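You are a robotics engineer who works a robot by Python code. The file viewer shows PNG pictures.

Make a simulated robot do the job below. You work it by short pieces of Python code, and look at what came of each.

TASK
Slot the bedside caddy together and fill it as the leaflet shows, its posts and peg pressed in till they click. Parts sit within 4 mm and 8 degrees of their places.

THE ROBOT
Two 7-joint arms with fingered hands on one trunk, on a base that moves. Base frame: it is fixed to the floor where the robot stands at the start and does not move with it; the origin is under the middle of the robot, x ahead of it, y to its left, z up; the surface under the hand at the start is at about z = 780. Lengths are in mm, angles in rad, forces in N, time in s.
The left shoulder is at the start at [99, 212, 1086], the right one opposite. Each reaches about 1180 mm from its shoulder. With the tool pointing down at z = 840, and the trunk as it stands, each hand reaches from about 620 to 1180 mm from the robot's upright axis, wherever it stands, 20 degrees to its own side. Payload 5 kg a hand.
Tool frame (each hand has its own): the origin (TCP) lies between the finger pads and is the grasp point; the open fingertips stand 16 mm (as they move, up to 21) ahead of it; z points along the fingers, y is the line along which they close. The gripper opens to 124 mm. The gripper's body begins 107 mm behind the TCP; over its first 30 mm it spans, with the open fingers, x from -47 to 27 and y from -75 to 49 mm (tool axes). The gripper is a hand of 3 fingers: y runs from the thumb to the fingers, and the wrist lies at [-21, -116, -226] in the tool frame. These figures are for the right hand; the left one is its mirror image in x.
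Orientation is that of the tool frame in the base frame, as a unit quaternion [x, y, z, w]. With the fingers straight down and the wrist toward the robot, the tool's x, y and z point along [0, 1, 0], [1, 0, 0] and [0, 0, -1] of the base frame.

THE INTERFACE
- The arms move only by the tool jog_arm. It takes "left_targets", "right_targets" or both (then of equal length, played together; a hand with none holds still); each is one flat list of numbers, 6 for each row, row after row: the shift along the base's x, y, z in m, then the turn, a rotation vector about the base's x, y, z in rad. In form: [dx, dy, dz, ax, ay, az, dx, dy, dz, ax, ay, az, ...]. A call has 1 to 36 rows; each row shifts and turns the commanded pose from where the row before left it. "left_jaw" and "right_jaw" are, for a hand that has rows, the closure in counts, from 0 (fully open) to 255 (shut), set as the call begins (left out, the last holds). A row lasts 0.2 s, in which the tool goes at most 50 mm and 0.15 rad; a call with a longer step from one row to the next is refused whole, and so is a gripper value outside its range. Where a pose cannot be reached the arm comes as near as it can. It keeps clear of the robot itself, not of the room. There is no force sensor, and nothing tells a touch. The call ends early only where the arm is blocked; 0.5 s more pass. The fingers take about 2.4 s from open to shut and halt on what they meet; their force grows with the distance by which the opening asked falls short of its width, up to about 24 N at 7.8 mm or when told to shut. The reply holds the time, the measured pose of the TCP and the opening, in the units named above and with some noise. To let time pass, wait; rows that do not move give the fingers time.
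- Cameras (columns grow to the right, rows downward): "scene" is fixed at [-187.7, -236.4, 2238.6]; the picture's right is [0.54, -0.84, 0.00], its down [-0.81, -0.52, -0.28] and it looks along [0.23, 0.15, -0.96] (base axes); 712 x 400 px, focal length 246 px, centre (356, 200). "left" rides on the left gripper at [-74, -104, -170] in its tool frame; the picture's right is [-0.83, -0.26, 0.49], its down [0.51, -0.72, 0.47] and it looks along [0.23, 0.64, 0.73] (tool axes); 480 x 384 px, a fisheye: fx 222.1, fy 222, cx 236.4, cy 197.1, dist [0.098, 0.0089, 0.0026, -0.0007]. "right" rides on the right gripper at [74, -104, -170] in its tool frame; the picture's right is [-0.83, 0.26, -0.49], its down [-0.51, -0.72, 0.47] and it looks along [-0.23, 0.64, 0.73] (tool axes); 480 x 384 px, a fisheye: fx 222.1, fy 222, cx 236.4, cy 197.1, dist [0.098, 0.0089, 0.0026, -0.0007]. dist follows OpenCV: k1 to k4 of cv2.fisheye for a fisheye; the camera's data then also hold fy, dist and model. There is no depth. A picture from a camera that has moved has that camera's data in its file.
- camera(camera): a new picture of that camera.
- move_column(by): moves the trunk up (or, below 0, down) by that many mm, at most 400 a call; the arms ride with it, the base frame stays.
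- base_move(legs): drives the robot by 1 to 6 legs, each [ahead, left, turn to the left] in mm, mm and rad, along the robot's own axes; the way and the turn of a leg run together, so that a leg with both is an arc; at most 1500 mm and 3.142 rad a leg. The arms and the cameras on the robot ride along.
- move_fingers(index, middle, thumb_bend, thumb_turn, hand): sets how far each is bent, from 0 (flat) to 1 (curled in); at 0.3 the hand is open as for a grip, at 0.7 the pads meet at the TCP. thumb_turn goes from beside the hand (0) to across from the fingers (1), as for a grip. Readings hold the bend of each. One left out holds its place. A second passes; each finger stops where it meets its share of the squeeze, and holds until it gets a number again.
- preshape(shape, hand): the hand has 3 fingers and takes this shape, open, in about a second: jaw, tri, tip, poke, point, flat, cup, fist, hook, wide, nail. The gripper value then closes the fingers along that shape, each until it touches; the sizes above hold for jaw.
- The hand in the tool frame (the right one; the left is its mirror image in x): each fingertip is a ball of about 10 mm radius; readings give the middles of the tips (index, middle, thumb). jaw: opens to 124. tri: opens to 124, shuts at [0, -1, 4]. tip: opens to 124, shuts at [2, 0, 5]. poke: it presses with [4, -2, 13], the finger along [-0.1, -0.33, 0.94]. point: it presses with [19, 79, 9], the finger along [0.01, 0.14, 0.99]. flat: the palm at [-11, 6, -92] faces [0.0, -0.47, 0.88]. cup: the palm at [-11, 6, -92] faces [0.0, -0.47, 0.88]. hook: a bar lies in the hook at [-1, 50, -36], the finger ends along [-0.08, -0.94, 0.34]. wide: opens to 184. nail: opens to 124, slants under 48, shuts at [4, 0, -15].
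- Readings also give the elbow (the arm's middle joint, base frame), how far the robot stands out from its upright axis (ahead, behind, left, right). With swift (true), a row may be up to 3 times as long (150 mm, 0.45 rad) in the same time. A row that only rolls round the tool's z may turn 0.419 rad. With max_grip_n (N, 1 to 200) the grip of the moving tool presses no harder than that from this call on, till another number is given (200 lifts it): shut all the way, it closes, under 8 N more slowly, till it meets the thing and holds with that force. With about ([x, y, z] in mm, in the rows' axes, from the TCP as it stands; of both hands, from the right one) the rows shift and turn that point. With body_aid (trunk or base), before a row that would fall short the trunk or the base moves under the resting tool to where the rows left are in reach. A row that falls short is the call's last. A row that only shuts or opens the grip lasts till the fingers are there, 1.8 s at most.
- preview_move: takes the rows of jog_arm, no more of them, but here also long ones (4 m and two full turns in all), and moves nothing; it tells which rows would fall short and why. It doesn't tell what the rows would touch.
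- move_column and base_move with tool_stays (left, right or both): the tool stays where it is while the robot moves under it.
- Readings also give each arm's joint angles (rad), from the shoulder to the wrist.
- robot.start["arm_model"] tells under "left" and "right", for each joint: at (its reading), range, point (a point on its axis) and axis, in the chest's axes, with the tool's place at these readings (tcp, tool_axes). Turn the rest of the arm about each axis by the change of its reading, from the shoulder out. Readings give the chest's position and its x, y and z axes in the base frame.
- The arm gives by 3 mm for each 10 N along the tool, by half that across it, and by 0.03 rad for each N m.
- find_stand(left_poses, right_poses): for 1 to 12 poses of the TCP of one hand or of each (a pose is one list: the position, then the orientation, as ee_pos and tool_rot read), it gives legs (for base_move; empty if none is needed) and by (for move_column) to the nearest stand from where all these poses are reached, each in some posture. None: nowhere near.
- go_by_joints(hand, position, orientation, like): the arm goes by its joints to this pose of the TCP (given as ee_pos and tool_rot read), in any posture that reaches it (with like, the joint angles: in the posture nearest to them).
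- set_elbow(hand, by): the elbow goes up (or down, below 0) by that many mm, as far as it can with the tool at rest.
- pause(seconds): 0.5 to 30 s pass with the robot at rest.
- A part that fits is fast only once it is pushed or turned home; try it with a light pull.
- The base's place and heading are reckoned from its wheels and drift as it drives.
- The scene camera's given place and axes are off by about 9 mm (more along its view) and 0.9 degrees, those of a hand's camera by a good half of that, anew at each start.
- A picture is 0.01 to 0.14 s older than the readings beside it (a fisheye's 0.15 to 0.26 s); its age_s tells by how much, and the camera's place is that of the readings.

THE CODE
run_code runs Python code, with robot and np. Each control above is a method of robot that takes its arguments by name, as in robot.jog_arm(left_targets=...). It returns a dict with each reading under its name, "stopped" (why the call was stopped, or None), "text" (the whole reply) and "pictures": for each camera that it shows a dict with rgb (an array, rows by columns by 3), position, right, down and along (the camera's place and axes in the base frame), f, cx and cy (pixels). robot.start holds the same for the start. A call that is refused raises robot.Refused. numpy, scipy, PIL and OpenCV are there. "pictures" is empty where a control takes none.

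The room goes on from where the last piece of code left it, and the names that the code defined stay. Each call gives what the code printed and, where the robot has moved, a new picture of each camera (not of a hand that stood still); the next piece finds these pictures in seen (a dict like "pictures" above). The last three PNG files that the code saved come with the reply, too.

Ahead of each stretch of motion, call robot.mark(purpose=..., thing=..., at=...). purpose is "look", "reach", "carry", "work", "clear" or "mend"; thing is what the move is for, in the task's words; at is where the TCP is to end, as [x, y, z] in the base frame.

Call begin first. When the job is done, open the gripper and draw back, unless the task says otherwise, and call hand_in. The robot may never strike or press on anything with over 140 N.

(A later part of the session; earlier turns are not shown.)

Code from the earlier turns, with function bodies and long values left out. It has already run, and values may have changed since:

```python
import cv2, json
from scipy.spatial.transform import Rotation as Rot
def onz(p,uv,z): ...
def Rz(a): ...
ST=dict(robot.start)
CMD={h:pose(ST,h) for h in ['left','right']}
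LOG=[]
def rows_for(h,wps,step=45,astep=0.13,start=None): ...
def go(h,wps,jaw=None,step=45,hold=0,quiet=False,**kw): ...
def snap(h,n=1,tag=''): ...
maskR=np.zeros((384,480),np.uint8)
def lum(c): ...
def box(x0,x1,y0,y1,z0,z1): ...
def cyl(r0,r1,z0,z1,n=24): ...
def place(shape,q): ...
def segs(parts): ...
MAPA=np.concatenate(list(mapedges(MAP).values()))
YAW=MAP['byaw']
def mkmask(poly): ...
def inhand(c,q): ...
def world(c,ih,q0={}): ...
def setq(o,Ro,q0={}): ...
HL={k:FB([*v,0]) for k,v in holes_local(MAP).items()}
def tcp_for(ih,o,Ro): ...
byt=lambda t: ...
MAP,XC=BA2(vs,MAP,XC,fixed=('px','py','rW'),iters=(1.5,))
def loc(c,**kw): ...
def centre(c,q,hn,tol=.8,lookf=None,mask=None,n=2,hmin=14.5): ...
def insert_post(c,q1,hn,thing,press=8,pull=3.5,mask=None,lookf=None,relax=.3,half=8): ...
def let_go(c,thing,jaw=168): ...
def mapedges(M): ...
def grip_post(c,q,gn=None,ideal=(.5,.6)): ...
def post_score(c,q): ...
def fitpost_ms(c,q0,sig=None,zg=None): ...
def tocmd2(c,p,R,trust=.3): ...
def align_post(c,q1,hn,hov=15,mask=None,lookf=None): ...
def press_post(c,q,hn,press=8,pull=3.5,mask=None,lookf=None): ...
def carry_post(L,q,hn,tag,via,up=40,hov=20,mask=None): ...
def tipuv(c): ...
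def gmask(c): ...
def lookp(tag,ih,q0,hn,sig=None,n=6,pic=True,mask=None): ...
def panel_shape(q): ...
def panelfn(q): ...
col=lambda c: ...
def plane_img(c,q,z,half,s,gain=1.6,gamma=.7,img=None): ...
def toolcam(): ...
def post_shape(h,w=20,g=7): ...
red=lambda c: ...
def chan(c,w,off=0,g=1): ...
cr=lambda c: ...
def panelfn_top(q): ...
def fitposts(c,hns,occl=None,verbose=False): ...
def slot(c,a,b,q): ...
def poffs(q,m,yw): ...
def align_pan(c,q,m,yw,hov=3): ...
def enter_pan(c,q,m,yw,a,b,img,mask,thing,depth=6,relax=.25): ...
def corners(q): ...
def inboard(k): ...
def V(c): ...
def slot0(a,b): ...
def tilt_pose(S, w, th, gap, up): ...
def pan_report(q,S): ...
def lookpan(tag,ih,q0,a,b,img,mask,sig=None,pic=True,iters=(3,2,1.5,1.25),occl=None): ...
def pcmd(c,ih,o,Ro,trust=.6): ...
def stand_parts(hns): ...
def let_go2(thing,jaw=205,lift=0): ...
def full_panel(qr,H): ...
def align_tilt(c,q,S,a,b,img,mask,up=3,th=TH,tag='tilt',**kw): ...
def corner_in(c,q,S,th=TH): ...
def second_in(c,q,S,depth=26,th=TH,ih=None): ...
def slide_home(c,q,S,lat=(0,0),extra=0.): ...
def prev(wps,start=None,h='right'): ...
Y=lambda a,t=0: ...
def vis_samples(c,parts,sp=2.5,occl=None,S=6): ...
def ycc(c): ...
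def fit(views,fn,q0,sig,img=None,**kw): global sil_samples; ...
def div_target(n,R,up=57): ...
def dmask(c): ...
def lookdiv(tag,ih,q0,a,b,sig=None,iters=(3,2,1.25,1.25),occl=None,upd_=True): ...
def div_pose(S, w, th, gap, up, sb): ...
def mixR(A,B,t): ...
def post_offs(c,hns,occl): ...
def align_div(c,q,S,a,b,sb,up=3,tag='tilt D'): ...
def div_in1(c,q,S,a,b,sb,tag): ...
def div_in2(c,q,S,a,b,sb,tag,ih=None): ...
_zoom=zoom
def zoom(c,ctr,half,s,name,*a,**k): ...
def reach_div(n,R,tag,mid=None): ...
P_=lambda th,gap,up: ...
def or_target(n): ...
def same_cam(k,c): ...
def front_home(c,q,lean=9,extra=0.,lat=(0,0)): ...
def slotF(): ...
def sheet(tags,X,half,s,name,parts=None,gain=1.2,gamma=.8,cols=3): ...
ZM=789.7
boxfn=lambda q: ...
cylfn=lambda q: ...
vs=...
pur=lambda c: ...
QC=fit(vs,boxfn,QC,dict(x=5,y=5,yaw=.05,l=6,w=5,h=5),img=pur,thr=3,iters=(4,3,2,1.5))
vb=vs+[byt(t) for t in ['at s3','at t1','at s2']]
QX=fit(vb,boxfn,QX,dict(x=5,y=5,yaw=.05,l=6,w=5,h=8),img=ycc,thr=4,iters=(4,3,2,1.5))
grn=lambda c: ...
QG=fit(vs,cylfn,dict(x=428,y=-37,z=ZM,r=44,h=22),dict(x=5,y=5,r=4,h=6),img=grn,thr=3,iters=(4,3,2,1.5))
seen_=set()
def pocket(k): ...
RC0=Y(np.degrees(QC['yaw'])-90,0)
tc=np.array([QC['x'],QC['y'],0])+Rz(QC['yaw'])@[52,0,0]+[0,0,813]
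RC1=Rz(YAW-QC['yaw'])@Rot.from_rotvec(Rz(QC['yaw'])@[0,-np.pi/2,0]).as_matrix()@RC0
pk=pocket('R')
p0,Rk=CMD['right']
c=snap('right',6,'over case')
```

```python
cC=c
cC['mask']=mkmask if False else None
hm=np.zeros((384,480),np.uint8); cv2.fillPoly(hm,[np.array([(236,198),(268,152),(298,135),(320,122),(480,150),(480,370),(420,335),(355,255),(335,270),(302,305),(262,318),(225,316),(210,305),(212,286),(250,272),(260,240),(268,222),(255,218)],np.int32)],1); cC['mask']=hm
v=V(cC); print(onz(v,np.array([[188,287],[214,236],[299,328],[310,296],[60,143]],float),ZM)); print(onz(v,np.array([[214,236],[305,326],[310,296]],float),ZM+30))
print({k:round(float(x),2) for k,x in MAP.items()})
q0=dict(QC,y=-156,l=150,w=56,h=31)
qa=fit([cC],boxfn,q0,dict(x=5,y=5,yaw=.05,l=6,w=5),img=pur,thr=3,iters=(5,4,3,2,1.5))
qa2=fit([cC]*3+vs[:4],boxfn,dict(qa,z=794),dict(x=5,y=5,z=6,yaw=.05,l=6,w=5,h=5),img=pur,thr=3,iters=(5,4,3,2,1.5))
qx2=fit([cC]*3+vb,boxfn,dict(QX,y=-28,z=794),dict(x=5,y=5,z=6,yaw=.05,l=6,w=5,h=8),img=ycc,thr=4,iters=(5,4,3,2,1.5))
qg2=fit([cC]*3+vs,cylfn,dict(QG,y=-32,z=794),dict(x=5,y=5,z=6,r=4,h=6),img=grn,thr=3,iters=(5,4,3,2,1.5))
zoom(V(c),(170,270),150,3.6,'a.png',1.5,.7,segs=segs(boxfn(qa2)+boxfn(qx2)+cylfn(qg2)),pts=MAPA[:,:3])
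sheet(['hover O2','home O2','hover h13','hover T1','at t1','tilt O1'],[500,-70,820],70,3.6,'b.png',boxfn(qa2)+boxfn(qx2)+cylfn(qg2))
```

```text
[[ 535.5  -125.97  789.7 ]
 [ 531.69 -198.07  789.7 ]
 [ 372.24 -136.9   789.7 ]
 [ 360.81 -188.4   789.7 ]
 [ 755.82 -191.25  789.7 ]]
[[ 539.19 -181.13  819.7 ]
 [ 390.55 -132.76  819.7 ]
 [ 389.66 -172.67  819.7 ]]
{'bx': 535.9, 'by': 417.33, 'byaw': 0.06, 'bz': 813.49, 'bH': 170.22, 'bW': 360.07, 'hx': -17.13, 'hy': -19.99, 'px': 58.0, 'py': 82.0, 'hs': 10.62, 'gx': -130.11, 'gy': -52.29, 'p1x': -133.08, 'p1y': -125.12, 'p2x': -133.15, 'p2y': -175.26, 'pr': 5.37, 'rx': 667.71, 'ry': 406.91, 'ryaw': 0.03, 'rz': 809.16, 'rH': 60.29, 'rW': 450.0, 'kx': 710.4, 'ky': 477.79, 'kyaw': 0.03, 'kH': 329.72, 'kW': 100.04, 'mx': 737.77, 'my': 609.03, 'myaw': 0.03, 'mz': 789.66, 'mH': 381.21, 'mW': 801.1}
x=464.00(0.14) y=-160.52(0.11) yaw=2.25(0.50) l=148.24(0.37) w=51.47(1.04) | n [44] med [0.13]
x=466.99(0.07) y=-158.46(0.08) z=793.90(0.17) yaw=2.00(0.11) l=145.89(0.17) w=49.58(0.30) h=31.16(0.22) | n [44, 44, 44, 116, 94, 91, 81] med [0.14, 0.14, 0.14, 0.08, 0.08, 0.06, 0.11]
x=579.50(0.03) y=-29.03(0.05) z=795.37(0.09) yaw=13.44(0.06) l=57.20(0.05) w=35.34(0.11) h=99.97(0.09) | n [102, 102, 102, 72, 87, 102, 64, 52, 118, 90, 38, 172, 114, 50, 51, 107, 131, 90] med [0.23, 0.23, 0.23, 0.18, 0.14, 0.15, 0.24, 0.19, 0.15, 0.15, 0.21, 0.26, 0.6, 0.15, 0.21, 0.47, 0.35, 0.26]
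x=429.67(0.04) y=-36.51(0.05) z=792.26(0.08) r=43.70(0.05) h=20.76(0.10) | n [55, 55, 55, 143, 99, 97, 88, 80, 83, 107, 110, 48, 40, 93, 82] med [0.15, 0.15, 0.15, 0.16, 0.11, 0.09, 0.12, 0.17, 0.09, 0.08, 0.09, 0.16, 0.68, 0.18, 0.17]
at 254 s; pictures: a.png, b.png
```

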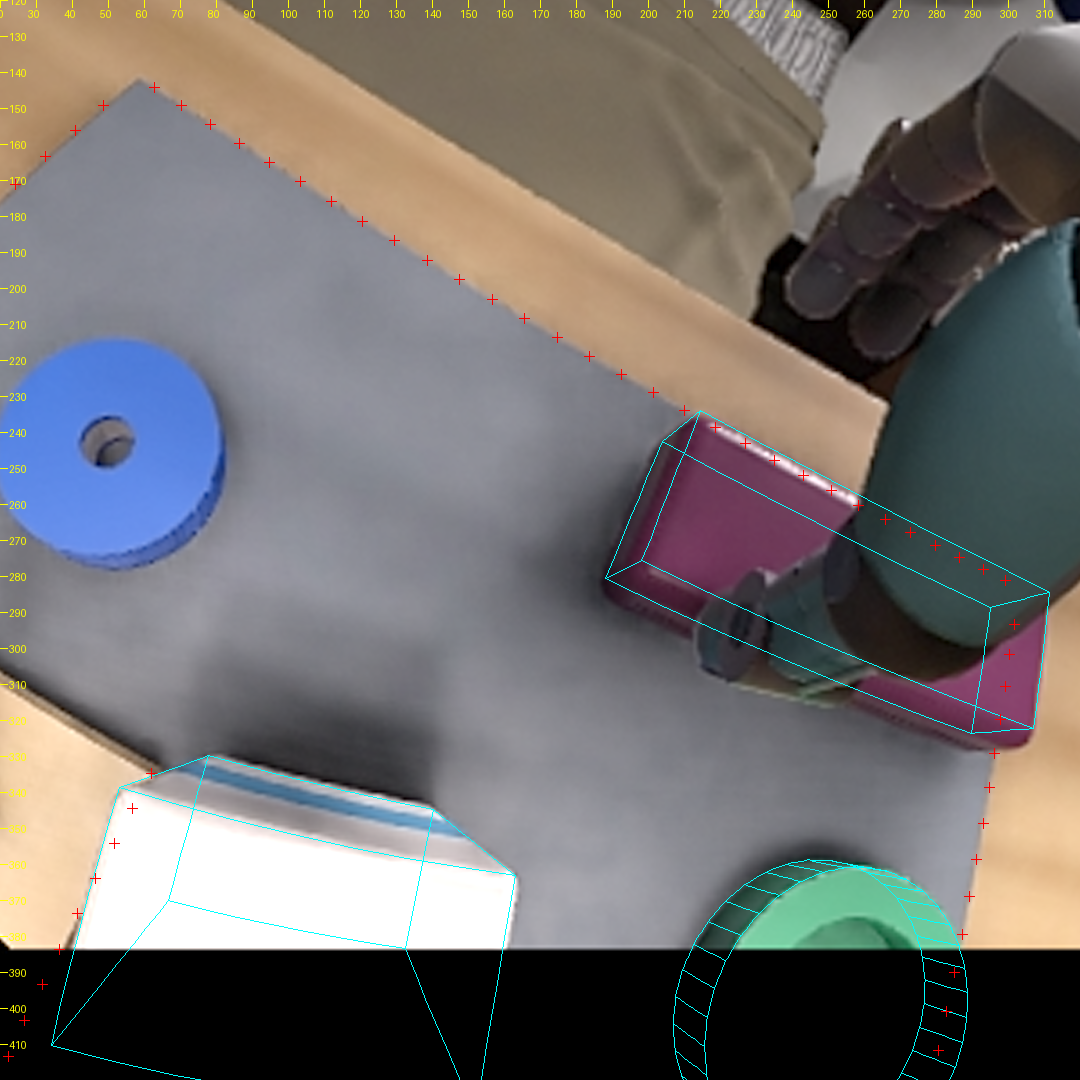

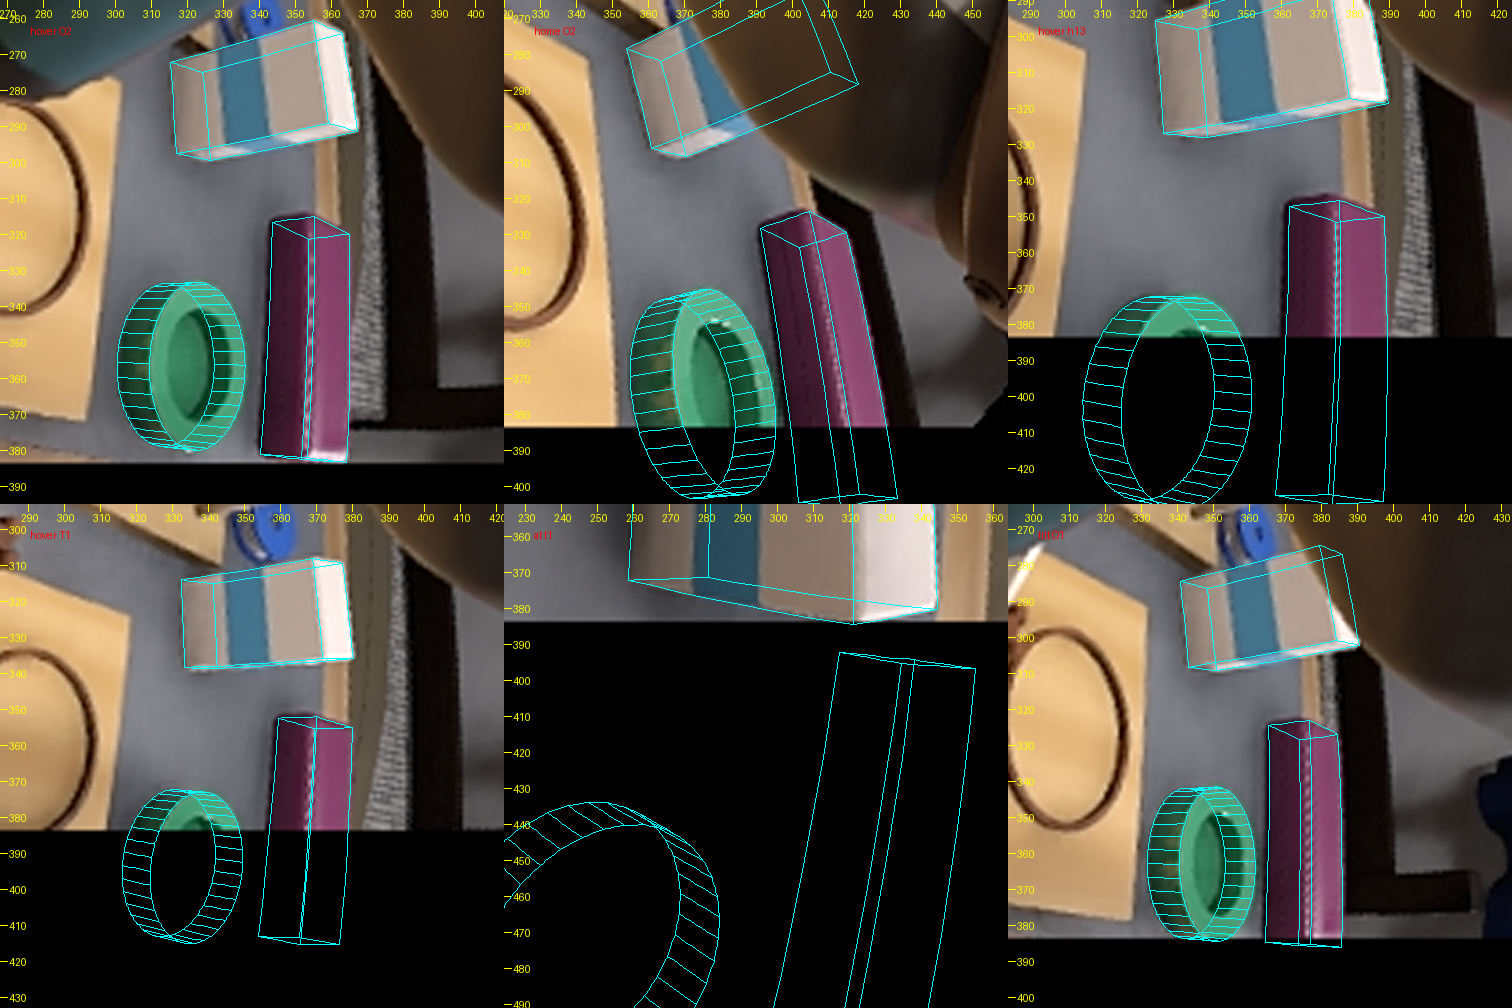

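```python
def rbox(l,w,h,r,m=5):
    H_=np.array([l/2-r,w/2-r,h/2-r]); vv=[];ee=[]
    for ax in range(3):
        i,j=[k for k in range(3) if k!=ax]
        for si in(-1,1):
            for sj in(-1,1):
                for a in np.linspace(0,np.pi/2,m):
                    p=np.zeros(3); p[i]=si*(H_[i]+r*np.cos(a)); p[j]=sj*(H_[j]+r*np.sin(a)); q=p.copy(); p[ax]=-H_[ax]; q[ax]=H_[ax]
                    ee.append((len(vv),len(vv)+1)); vv+=[p,q]
    return (np.array(vv)+[0,0,h/2],ee)
rboxfn=lambda q:place([rbox(q['l'],q['w'],q['h'],q['r'])],q)
ycc2=lambda c:ycc(c)
ch2=lambda c:np.stack([pur(c)*2,lum(c)*.5,lum(c)*0],-1).astype(np.float32)
qa3=fit([cC]*3+vs[:4],rboxfn,dict(qa2,z=791,y=-154,w=56,h=35,l=150,r=5),dict(x=5,y=5,z=2,yaw=.05,l=6,w=5,h=5,r=2),img=ycc2,thr=3,iters=(3,2,1.5))
qx3=fit([cC]*3+vb,rboxfn,dict(qx2,z=793,h=103,r=2),dict(x=5,y=5,z=2,yaw=.05,l=6,w=5,h=8,r=1),img=ycc2,thr=4,iters=(3,2,1.5))
zoom(V(c),(250,280),75,7,'a.png',2,.6,segs=segs(boxfn(qa3)))
sheet(['hover O2','home O2','hover h13','hover T1','at t1','tilt O1'],[500,-70,820],70,3.6,'b.png',boxfn(qa3)+boxfn(qx3))
```

```text
x=467.54(0.04) y=-154.57(0.04) z=793.00(0.10) yaw=1.75(0.03) l=148.25(0.15) w=55.54(0.13) h=32.99(0.18) r=2.19(0.22) | n [215, 215, 215, 388, 308, 299, 259] med [0.17, 0.17, 0.17, 0.18, 0.14, 0.13, 0.2]
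x=579.89(0.02) y=-29.62(0.03) z=794.08(0.05) yaw=14.25(0.03) l=58.16(0.04) w=33.20(0.08) h=101.60(0.06) r=0.01(0.03) | n [415, 415, 415, 360, 435, 512, 324, 265, 600, 457, 195, 862, 583, 249, 258, 377, 460, 358] med [0.18, 0.18, 0.18, 0.17, 0.15, 0.16, 0.22, 0.16, 0.12, 0.18, 0.17, 0.22, 0.61, 0.14, 0.16, 0.25, 0.32, 0.2]
at 254 s; pictures: a.png, b.png
```

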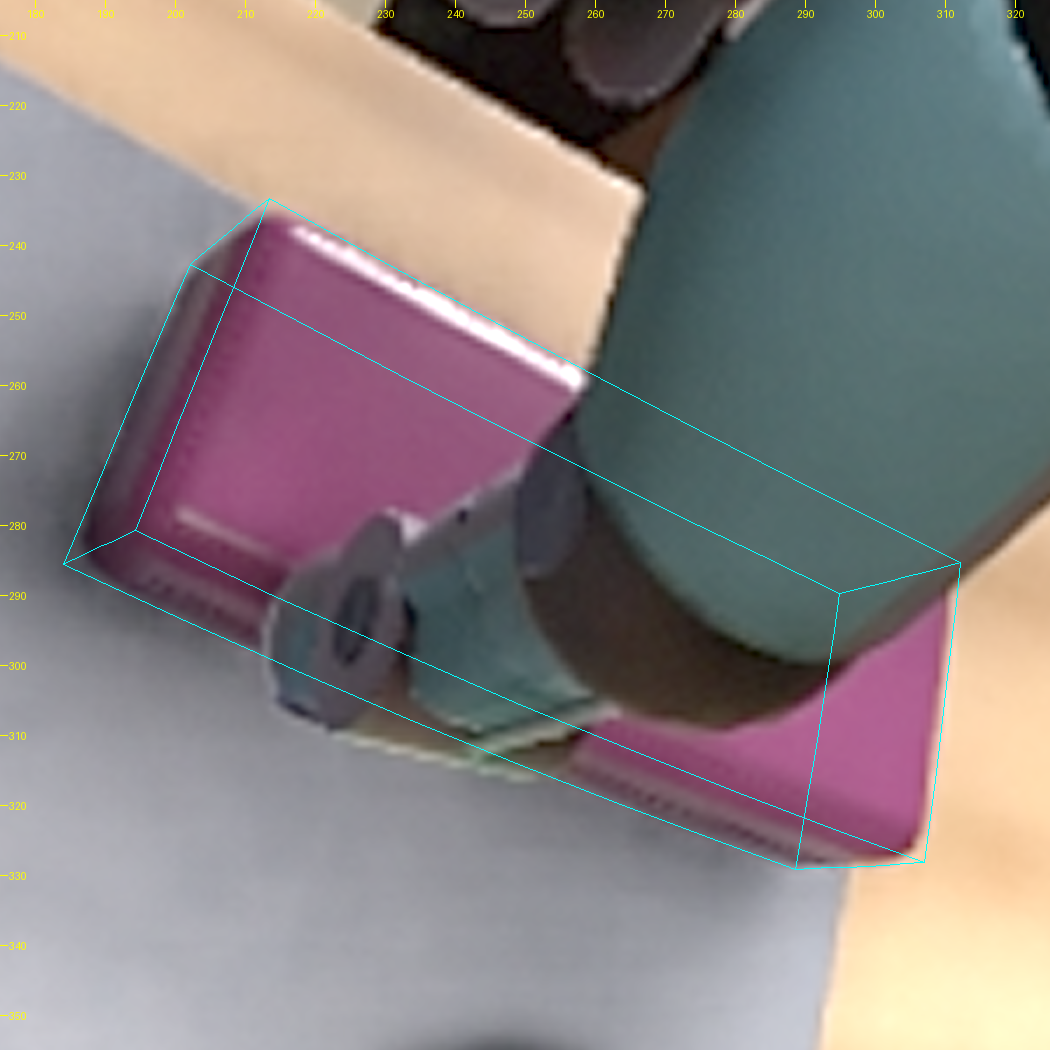

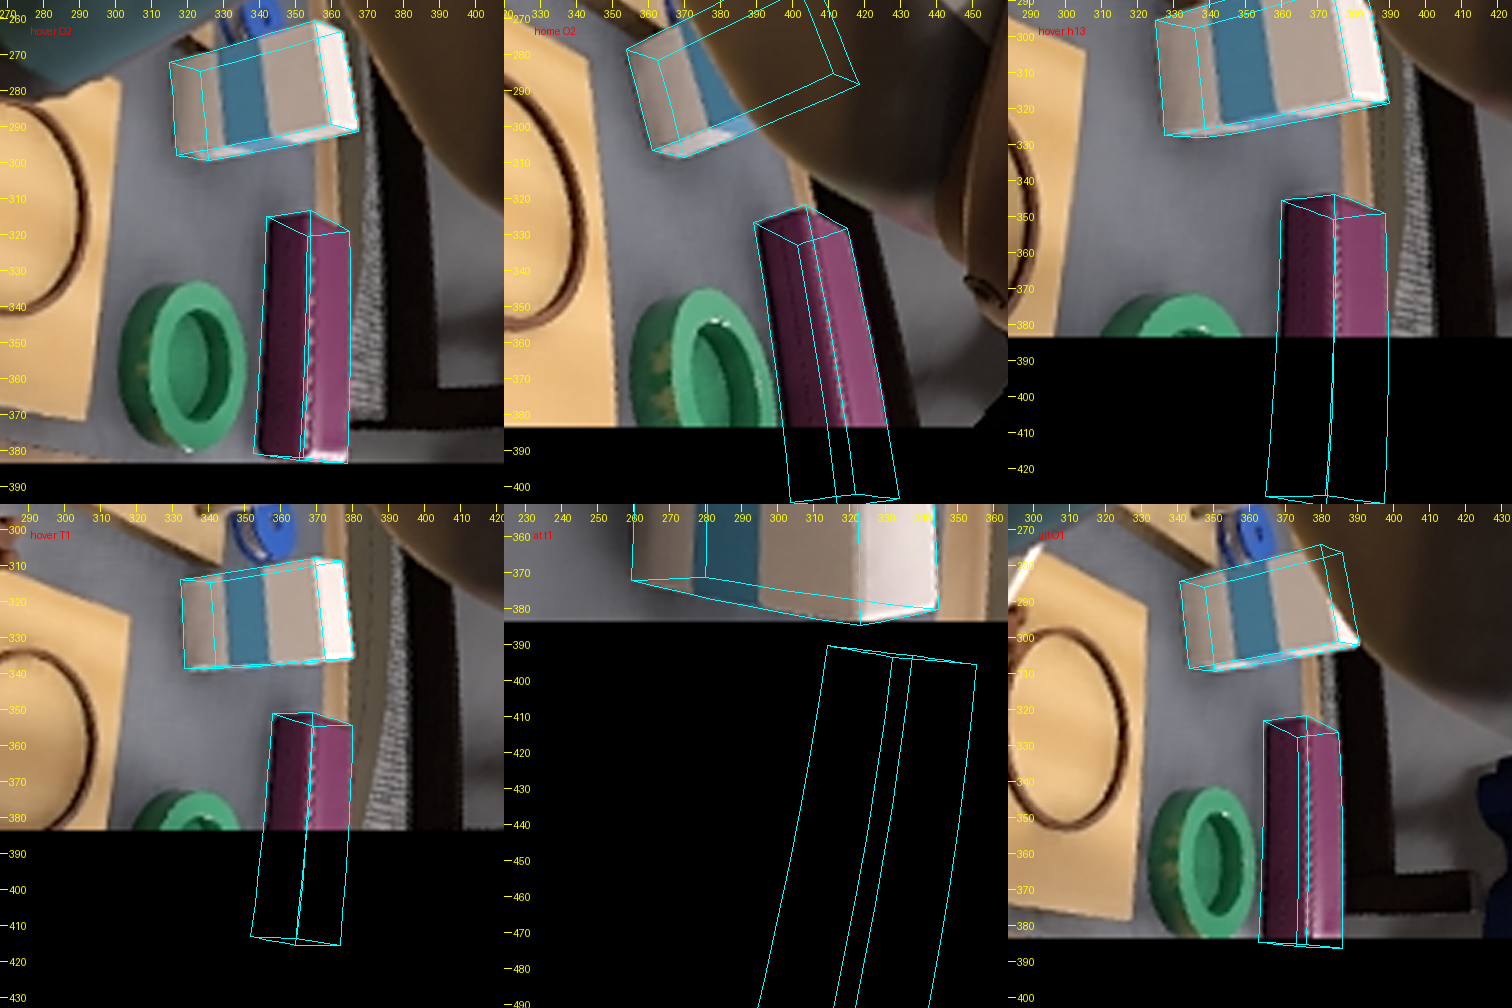

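```python
QC=dict(qa3); QX=dict(qx3); QG=dict(qg2); ZM=792.5
RC0=Y(np.degrees(QC['yaw'])-90,0); tc=np.array([QC['x'],QC['y'],0])+Rz(QC['yaw'])@[52,0,0]+[0,0,814.5]
robot.mark(purpose='reach',thing='purple case',at=list(map(float,tc)))
pc,Rk=tocmd2(c,tc,RC0,trust=.7); print(tc,pc)
go('right',[(pc+[0,0,34],Rk,12),(pc+[0,0,8],Rk,13),(pc,Rk,8)],hold=2)
c=snap('right',6,'at case'); c['cmd']=CMD['right']; c['mask']=hm; loc(c)
zoom(V(c),(250,260),90,6,'a.png',2,.6,segs=segs(boxfn(QC)))
```

```text
[ 519.51 -152.98  814.5 ] [ 520.97 -152.05  815.5 ]
right t 255.3 pos [ 519.9 -151.9  814.6] err [-1.07  0.15 -0.9 ] rot err(deg) [0.01 0.03 0.21] open 83.8 q [ 2.45  1.07 -2.01  1.63  1.11 -1.67  2.1 ]
loc board 0/0 rest 25/26 TCP [ 518.83 -152.76  815.04] rot [ -0.19   0.06 -88.04] | -cmd [-2.14 -0.71 -0.46] | board moved [0. 0.] 0.0 sd [5. 5.]
at 255 s; pictures: scene, right, a.png
```

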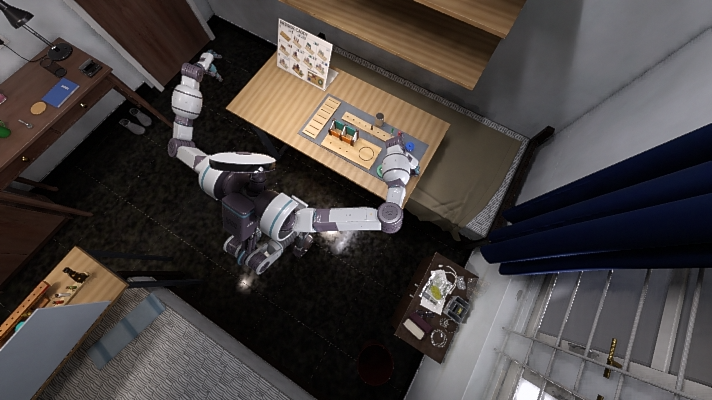

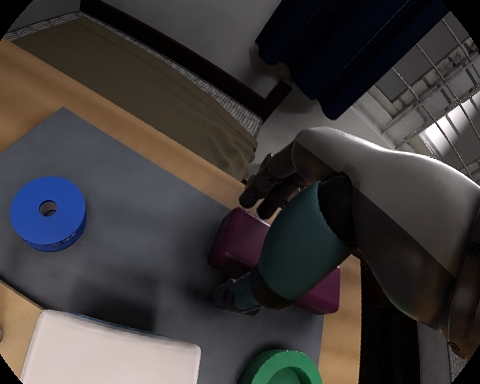

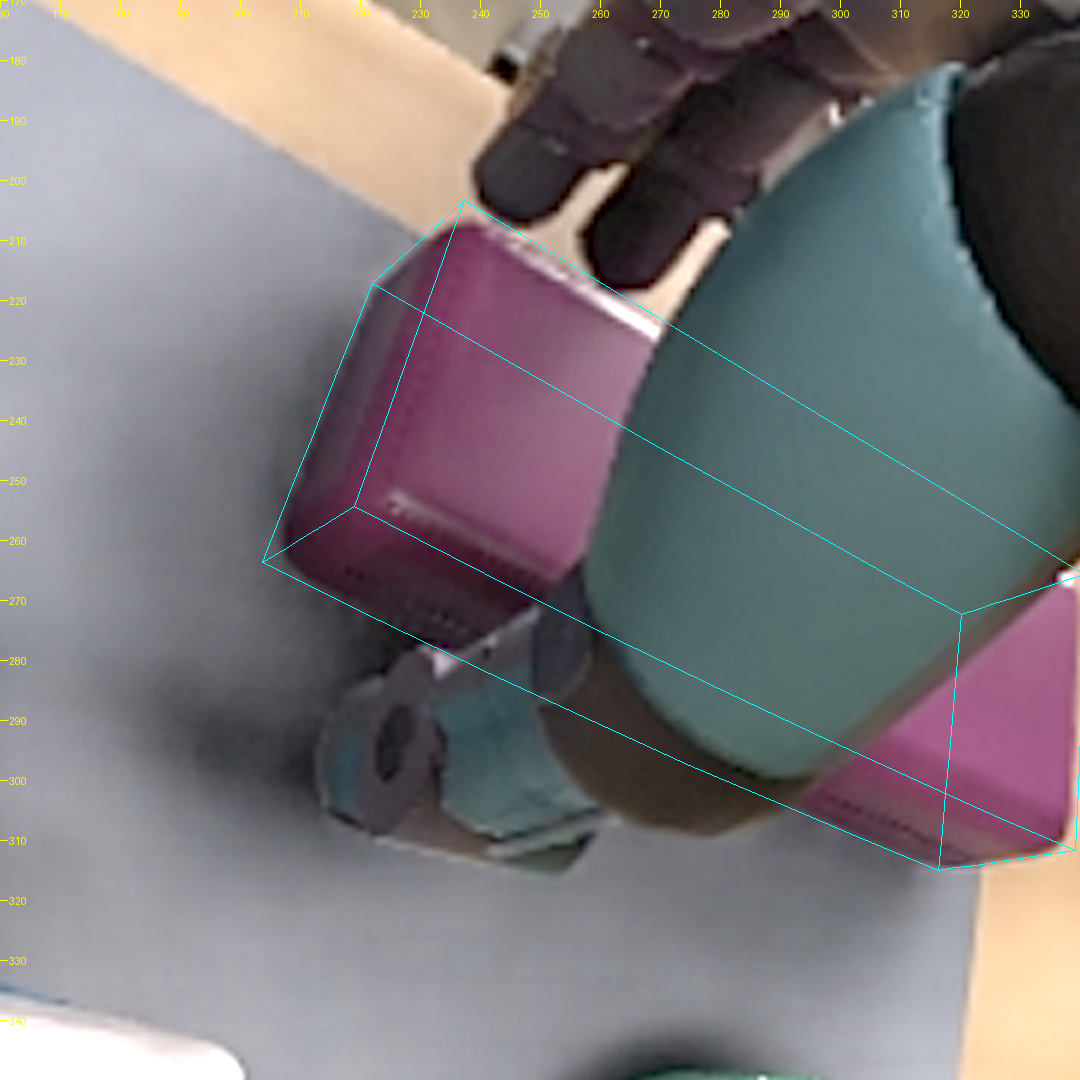

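```python
go('right',[],jaw=255,hold=1,max_grip_n=20); print(ST['right_opening'],ST['right_fingertips'])
c=snap('right',6,'grip case'); c['cmd']=CMD['right']
hm2=np.zeros((384,480),np.uint8); cv2.fillPoly(hm2,[np.array([(232,210),(268,152),(298,135),(320,122),(480,150),(480,370),(420,335),(355,255),(335,270),(302,300),(262,305),(225,302),(212,290),(214,268),(250,258),(258,232),(245,226)],np.int32)],1); c['mask']=hm2; loc(c)
q=fit([c],rboxfn,QC,dict(x=2,y=3,yaw=.05),img=ycc2,thr=3,iters=(3,2,1.5)); ihc=inhand(c,q); print(ihc)
zoom(V(c),(260,260),90,6,'a.png',2,.6,segs=segs(boxfn(q)))
```

```text
right t 257.0 pos [ 519.9 -152.   814.6] err [-1.07  0.05 -0.9 ] rot err(deg) [-0.1   0.03  0.21] open 51.8 q [ 2.45  1.07 -2.01  1.63  1.11 -1.67  2.1 ]
51.8 [[8.9, 31.3, 5.0], [-14.9, 33.3, 4.9], [-0.8, -43.4, 4.4]]
loc board 0/0 rest 25/27 TCP [ 519.14 -152.49  815.05] rot [ -0.14   0.07 -88.09] | -cmd [-1.83 -0.43 -0.45] | board moved [0. 0.] 0.0 sd [5. 5.]
x=467.02(0.04) y=-149.15(0.06) yaw=3.02(0.06) | n [240] med [0.2]
(array([-51.93,  -5.09,  22.16]), array([[ 1.  , -0.02, -0.  ],
       [-0.02, -1.  ,  0.  ],
       [-0.  , -0.  , -1.  ]]))
at 257 s; pictures: scene, right, a.png
```

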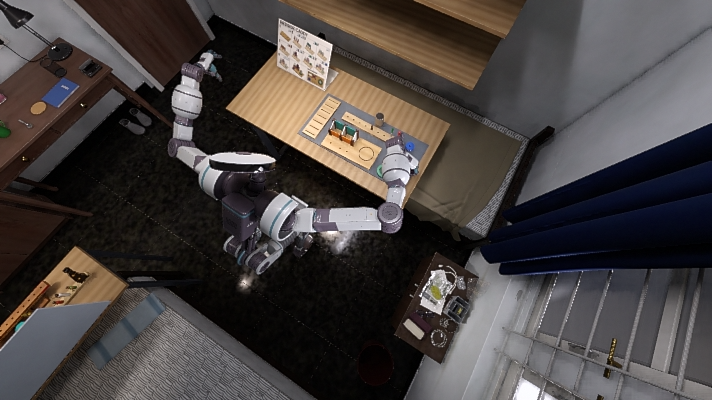

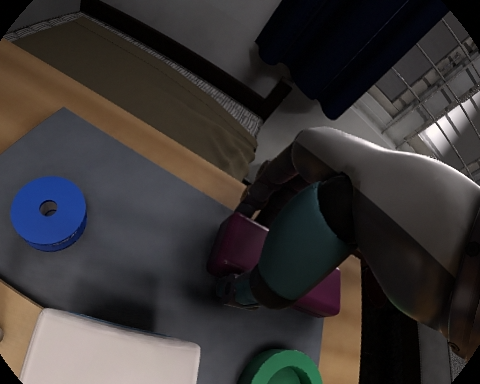

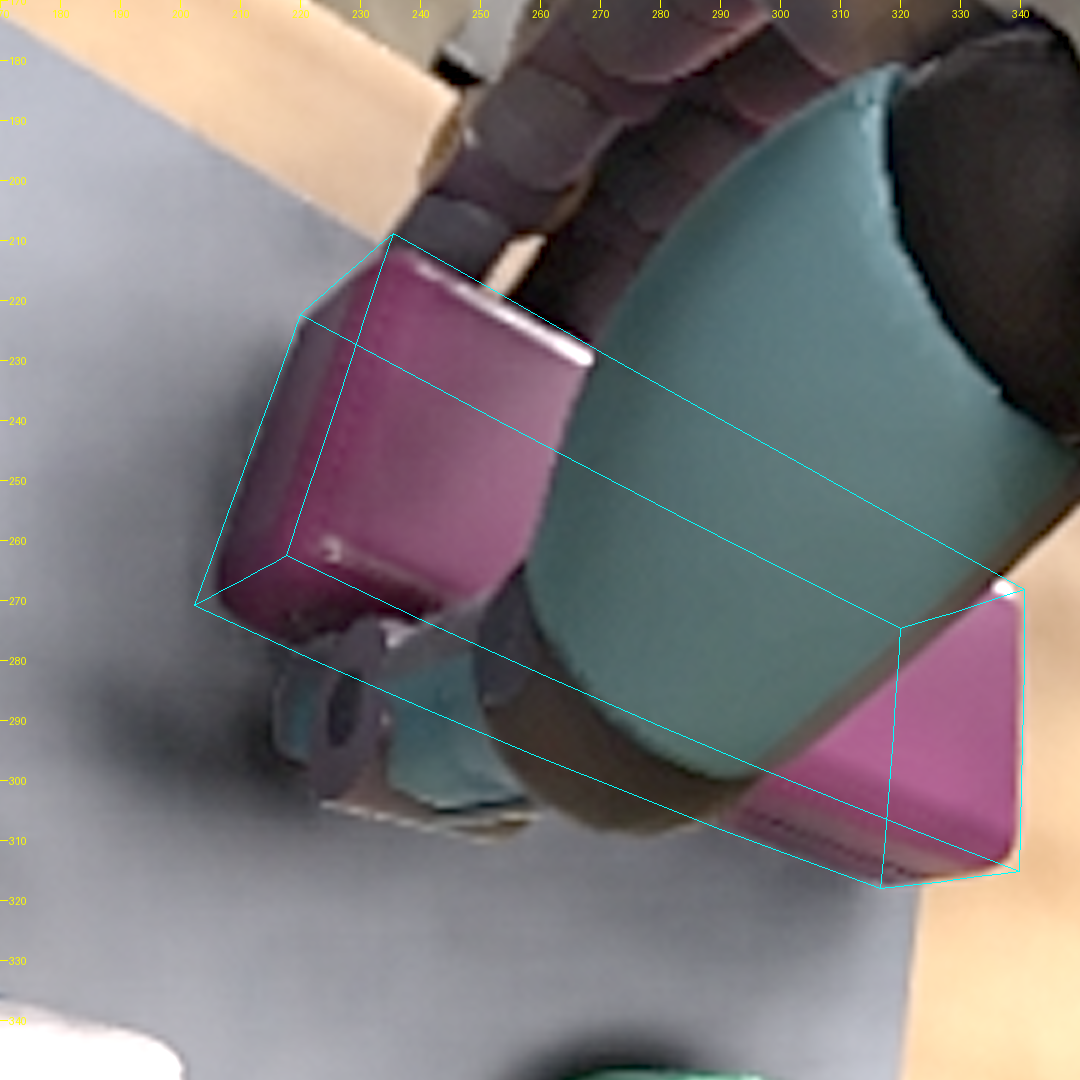

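```python
Mst=np.array([[0,0,1],[0,1,0],[-1,0,0.]]) # columns: standing axes in the lying frame
ihs=(ihc[0]+ihc[1]@np.array([-QC['l']/2,0,QC['h']/2]),ihc[1]@Mst); QS=dict(l=QC['h'],w=QC['w'],h=QC['l'],r=3.)
pk=pocket('R'); pT,RT=tcp_for(ihs,pk+[0,0,103],Rz(YAW)); print(pT,RT,ihs[0])
p0,Rk=CMD['right']
W_=[(p0+[0,0,18],None,9),(p0+[-5,0,75],mixR(Rk,RT,.12),30),(np.array([505,-100,985.]),mixR(Rk,RT,.55),40),(np.array([497,70,1050.]),mixR(Rk,RT,.95),40),(pT+[0,-25,10],RT,40),(pT,RT,12)]
rows,_=rows_for('right',W_); p,R=p0.copy(),Rk
for r_ in rows:
    p=p+r_[:3]*1000; R=Rot.from_rotvec(r_[3:]).as_matrix()@R; vv=boxfn(setq(p+R@ihs[0],R@ihs[1],QS))[0][0]; print(np.round(p),'low',vv[:,2].min().round(),'xmax',vv[:,0].max().round(),'ymax',vv[:,1].max().round())
print(robot.preview_move(right_targets=[float(x) for x in rows.ravel()])['text'][:200])
```

```text
[ 493.72  265.21 1042.49] [[ 0.    0.06  1.  ]
 [-0.02 -1.    0.06]
 [ 1.   -0.02 -0.  ]] [-126.08   -3.64    5.85]
[ 521. -152.  825.] low 802.0 xmax 544.0 ymax -117.0
[ 521. -152.  834.] low 811.0 xmax 544.0 ymax -117.0
[ 518. -152.  862.] low 828.0 xmax 544.0 ymax -117.0
[ 516. -152.  891.] low 845.0 xmax 543.0 ymax -117.0
[ 514. -143.  906.] low 847.0 xmax 543.0 ymax -108.0
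[ 512. -135.  922.] low 851.0 xmax 543.0 ymax -99.0
[ 510. -126.  938.] low 855.0 xmax 542.0 ymax -91.0
[ 509. -117.  954.] low 860.0 xmax 541.0 ymax -82.0
[ 507. -109.  969.] low 867.0 xmax 539.0 ymax -73.0
[ 505. -100.  985.] low 875.0 xmax 537.0 ymax -64.0
[503. -66. 998.] low 880.0 xmax 535.0 ymax -31.0
[ 502.  -32. 1011.] low 888.0 xmax 533.0 ymax 3.0
[ 500.    2. 1024.] low 898.0 xmax 529.0 ymax 37.0
[ 499.   36. 1037.] low 909.0 xmax 526.0 ymax 71.0
[ 497.   70. 1050.] low 923.0 xmax 522.0 ymax 105.0
[ 496.  104. 1050.] low 923.0 xmax 521.0 ymax 139.0
[ 496.  138. 1051.] low 924.0 xmax 520.0 ymax 173.0
[ 495.  172. 1051.] low 925.0 xmax 519.0 ymax 207.0
[ 494.  206. 1052.] low 926.0 xmax 518.0 ymax 241.0
[ 494.  240. 1052.] low 926.0 xmax 517.0 ymax 275.0
[ 494.  249. 1049.] low 923.0 xmax 517.0 ymax 284.0
[ 494.  257. 1046.] low 920.0 xmax 517.0 ymax 292.0
[ 494.  265. 1042.] low 916.0 xmax 517.0 ymax 300.0
every row is in reach
right fingertips at the last pose, as now bent (base frame): [[499.0, 233.0, 1051.0], [499.0, 232.0, 1027.0], [494.0, 308.0, 1044.0]]
at 257 s; pictures: scene
```

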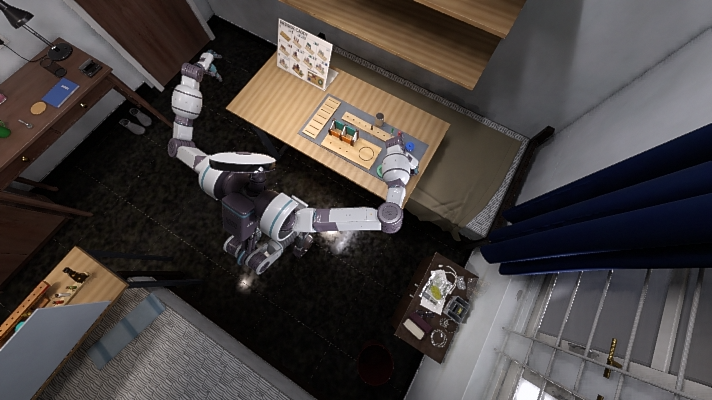

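```python
robot.mark(purpose='carry',thing='purple case',at=list(map(float,pT-[0,0,103])))
go('right',W_,hold=2); print(ST['right_opening'],ST['right_fingertips'],ST['right_elbow'])
c=snap('right',6,'hover case'); c['cmd']=CMD['right']
m_=hm2.copy(); cv2.fillPoly(m_,[np.array([(200,272),(234,205),(345,265),(345,322),(312,322)],np.int32)],1); c['mask']=m_; loc(c); c['mask']=hm2
q=fit([c],rboxfn,world(c,ihs,QS),dict(x=1,y=1,z=1,yaw=.03,ax=.03,ay=.08),img=ycc2,thr=3,iters=(3,2,1.5)); print(inhand(c,q)[0], Rz(-YAW)@(np.array([q['x'],q['y'],q['z']])-pocket('R')))
zoom(V(c),(300,270),120,4.5,'a.png',1.4,.7,segs=segs(boxfn(q)),pts=MAPA[:,:3])
```

```text
right t 262.8 pos [ 492.   264.5 1044.1] err [-1.72 -0.71  1.61] rot err(deg) [-0.13 -0.17 -0.18] open 50.4 q [ 1.45  0.47 -0.93  2.27 -0.68 -1.98  2.54]
50.4 [[9.0, 31.4, 5.4], [-15.8, 31.5, 4.9], [-0.1, -41.9, 3.7]] [184.9, -8.7, 800.0]
loc board 6/9 rest 77/86 TCP [ 496.3   264.2  1045.54] rot [ 71.2  -66.17 -68.05] | -cmd [ 2.58 -1.01  3.05] | board moved [ 0.8  -7.02] 0.1 sd [0.31 0.38]
x=500.76(0.12) y=271.70(0.07) z=921.08(0.13) yaw=3.78(0.33) ax=0.44(0.10) ay=-0.75(0.25) | n [224] med [0.15]
[-124.54   -4.78    5.74] [  1.87  -0.03 107.59]
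at 263 s; pictures: scene, right, a.png
```

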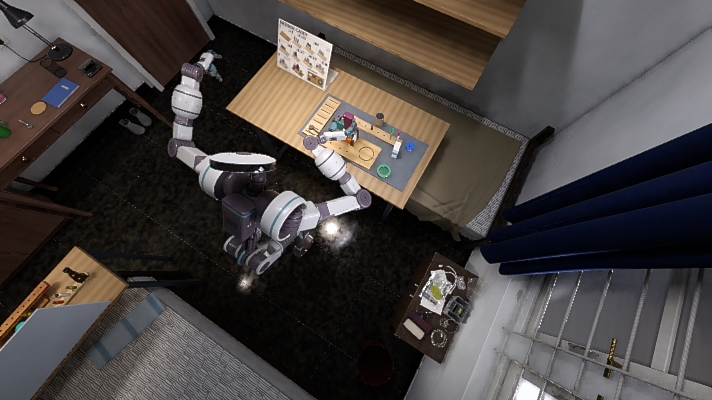

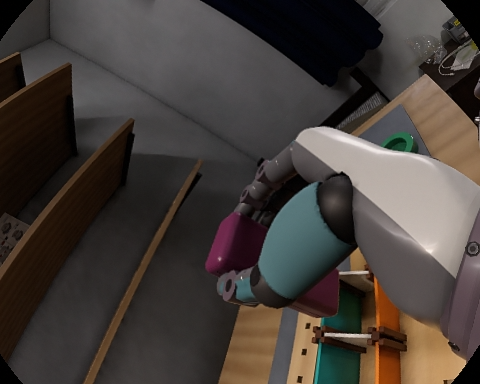

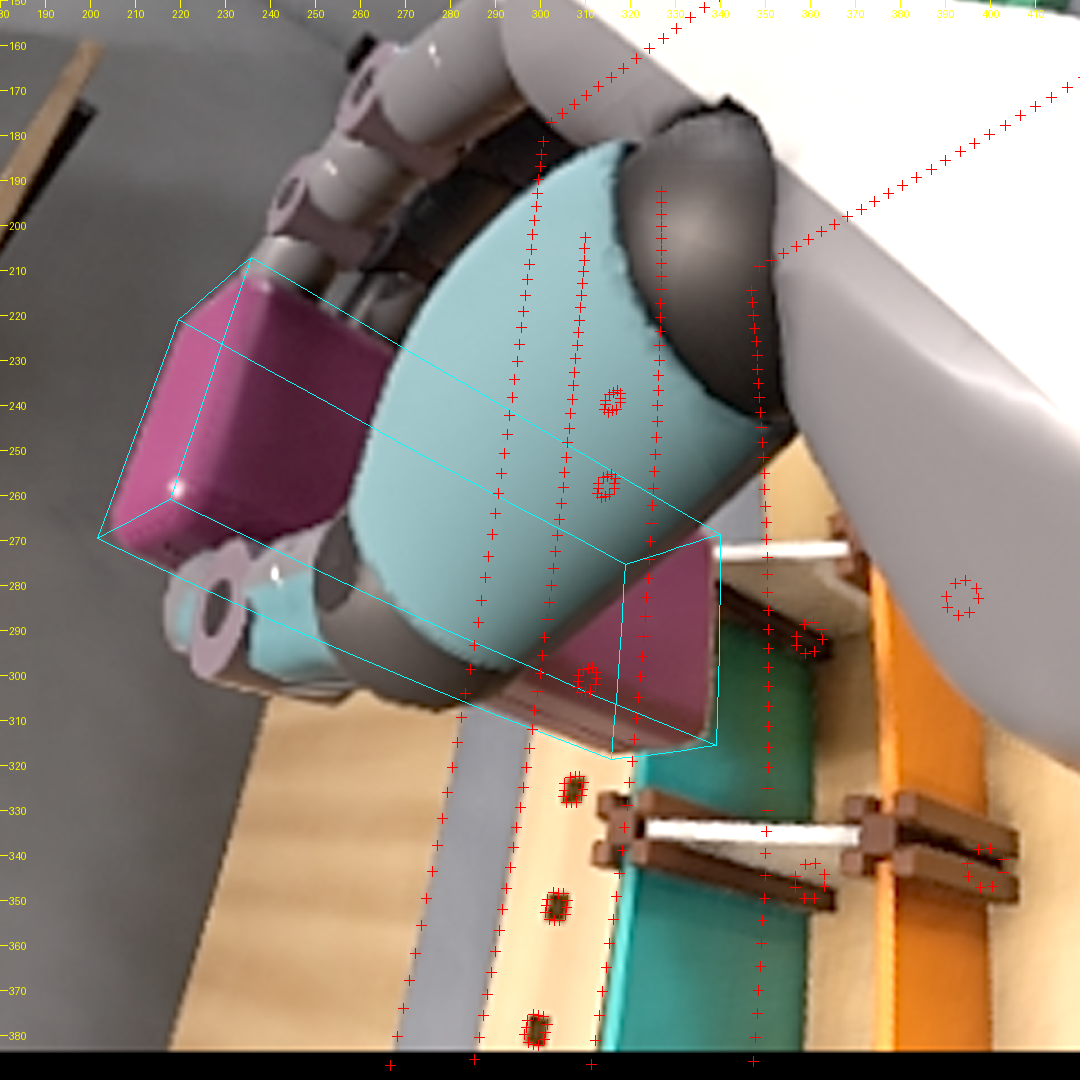

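```python
print(onz(V(cC),np.array([[339,275],[334,370]],float),790))
zoom(V(c),(355,315),58,9,'a.png',1.2,.8,segs=segs(boxfn(q))+segs(stand_parts(['h12','h22','h13','h23'])))
```

```text
[[ 297.17 -250.66  790.  ]
 [ 288.97  -96.12  790.  ]]
at 263 s; pictures: a.png
```

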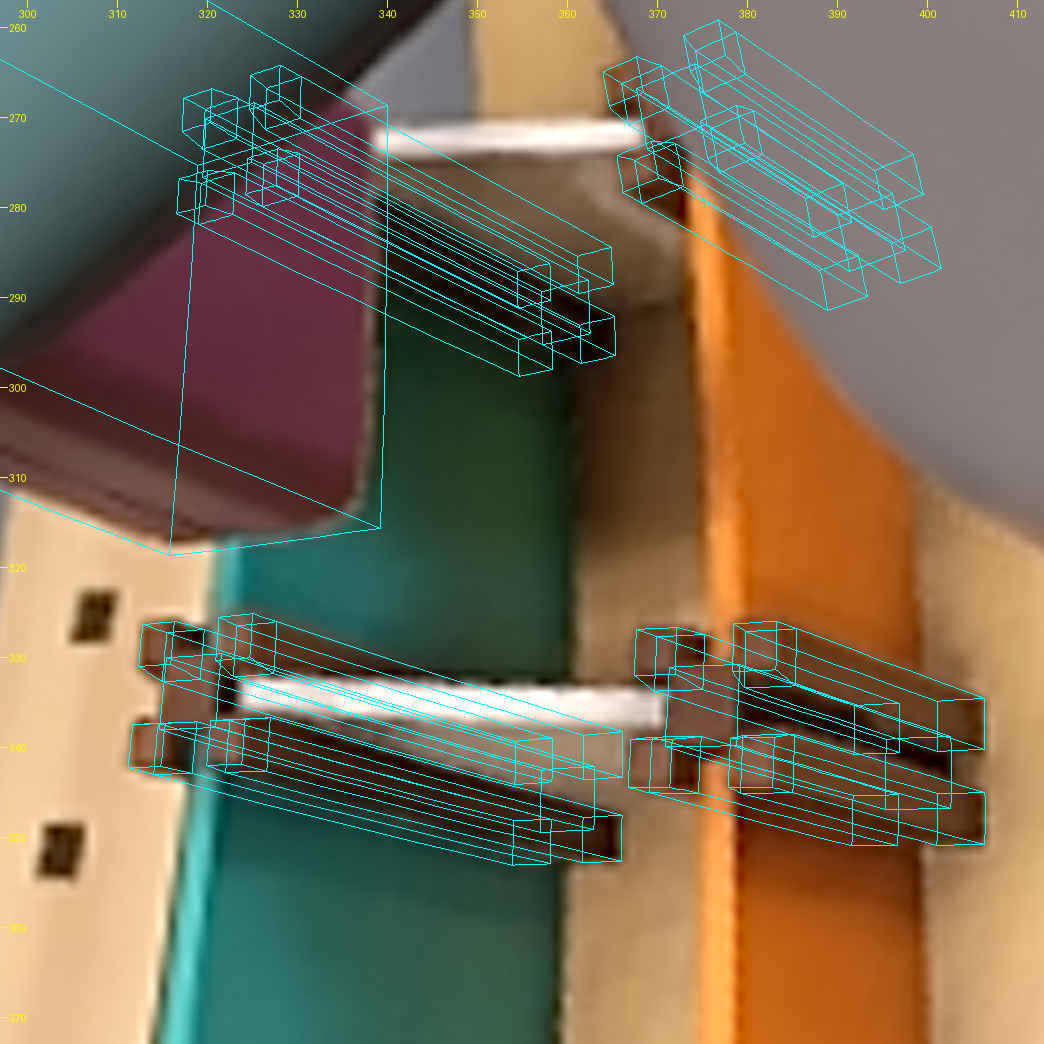

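```python
ihs=inhand(c,q); pk=pocket('R')
pc,Rk=pcmd(c,ihs,pk+[0,0,7],Rz(YAW),trust=1.)
go('right',[(pc+[0,0,88],Rk,7),(pc+[0,0,12],Rk,16),(pc,Rk,6)],hold=2); print(ST['right_elbow'])
c=snap('right',6,'low case'); c['cmd']=CMD['right']; c['mask']=m_; loc(c); c['mask']=hm2
q=world(c,ihs,QS); print(Rz(-YAW)@(np.array([q['x'],q['y'],q['z']])-pocket('R')),np.degrees([q['yaw'],q['ax'],q['ay']]))
zoom(V(c),(300,285),95,5.6,'a.png',1.2,.8,segs=segs(boxfn(q))+segs(stand_parts(['h12','h22','h13','h23'])))
```

```text
right t 265.2 pos [485.7 264.8 947.3] err [-7.74 -1.3   5.3 ] rot err(deg) [-0.27 -0.61 -0.58] open 48.2 q [ 1.05  0.3  -0.72  2.22 -0.97 -1.65  2.46]
[64.6, 61.6, 673.4]
loc board 15/18 rest 44/46 TCP [490.02 271.58 947.85] rot [ 70.28 -67.33 -67.5 ] | -cmd [-3.42  5.48  5.85] | board moved [3.61 5.68] 0.92 sd [0.44 0.32]
[-3.43  5.12  9.8 ] [ 3.23 -0.73 -1.03]
at 265 s; pictures: scene, right, a.png
```

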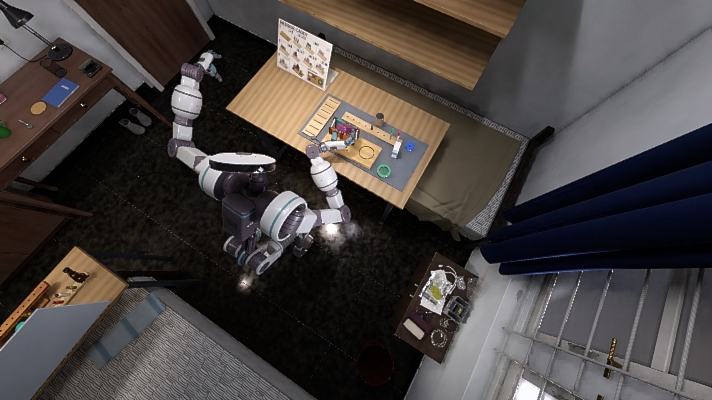

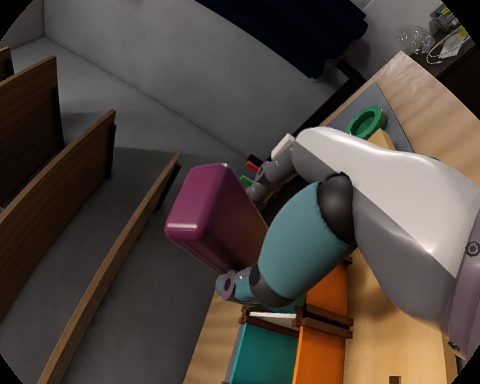

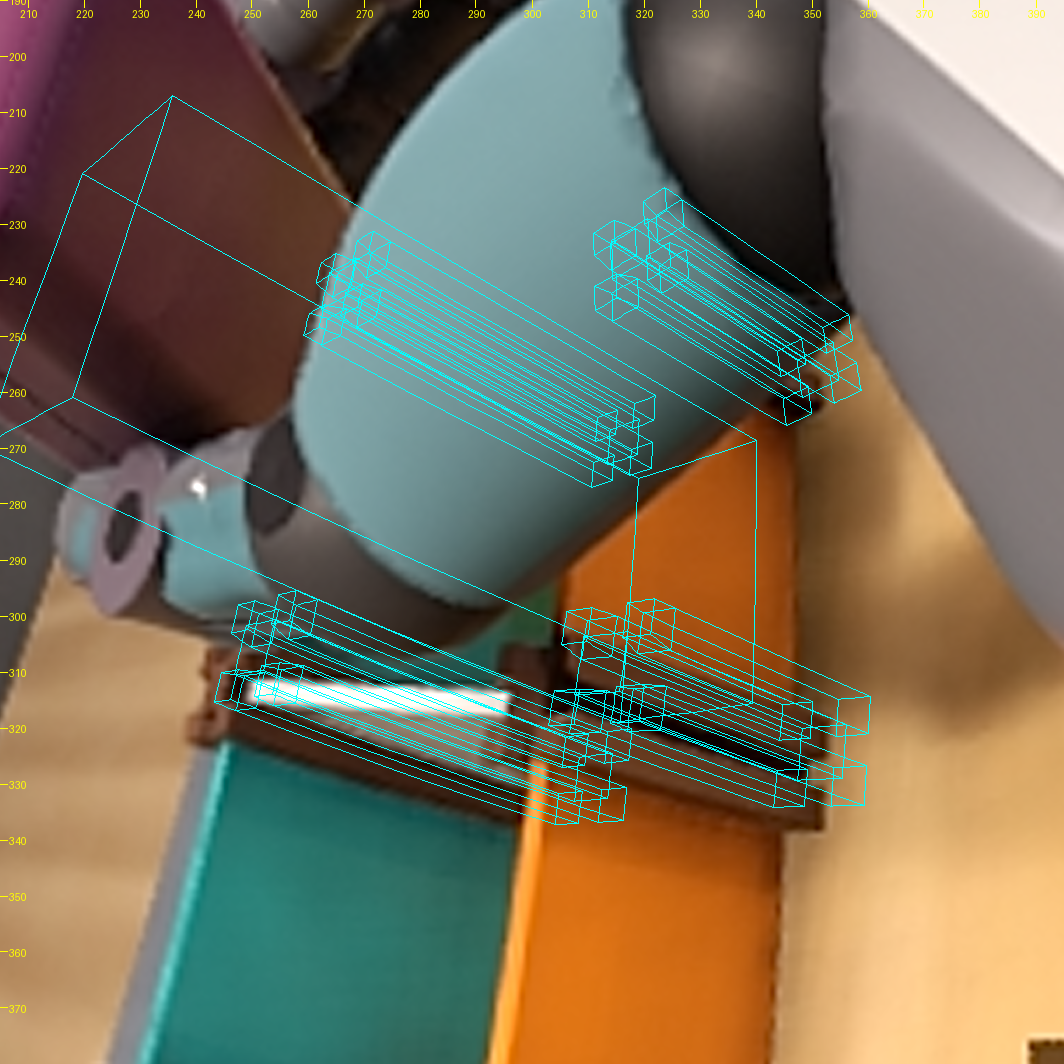

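```python
cL=c; print(ST['right_fingertips'],ST['text'][:1500])
sc=snap('scene',8,'sc case'); _zoom(sc,(345,138),40,13,'a.png',1.1,.8)
zoom(V(c),(265,255),110,5,'b.png',1.4,.7,pts=MAPA[:,:3])
cl=snap('left',4,'left case'); _zoom(cl,(240,192),190,2.6,'c.png',1.3,.8)
```

```text
[[7.9, 28.1, 3.6], [-16.0, 30.3, 6.0], [2.1, -41.2, 4.0]] t: 265.2
left_ee_pos: [408.2, 1228.5, 946.9]
left_tool_rot: [0.464, 0.863, 0.152, 0.13]
left_opening: 123.6
left_shape: jaw
left_bend: [0.3, 0.3, 0.3, 0.97]
left_fingertips: [[-8.6, 70.9, 3.7], [15.1, 72.1, 4.5], [0.0, -71.5, 1.2]]
left_joint angles: [0.468, 1.148, 0.682, 1.682, 0.827, -1.082, 0.431]
left_elbow: [-152.2, 1050.6, 907.2]
right_ee_pos: [485.7, 264.8, 947.3]
right_tool_rot: [0.709, 0.013, 0.705, -0.018]
right_opening: 48.2
right_shape: jaw
right_bend: [0.59, 0.56, 0.55, 0.99]
right_fingertips: [[7.9, 28.1, 3.6], [-16.0, 30.3, 6.0], [2.1, -41.2, 4.0]]
right_joint angles: [1.052, 0.302, -0.723, 2.217, -0.974, -1.653, 2.464]
right_elbow: [64.6, 61.6, 673.4]
right joints allow a turn about the tool's z of: [1.745, -6.283]
trunk travel left (down, up): [-274.0, 290.0]
robot x, y, heading: [-252.8, 392.0, 0.001]
stands out: [757.0, 298.0, 904.0, 417.0]
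chest position: [-169.1, 393.4, 1097.7]
chest axes: [[0.8076, 0.0022, -0.5897], [-0.0029, 1.0, -0.0002], [0.5897, 0.0019, 0.8076]]
at 265 s; pictures: a.png, b.png, c.png
```

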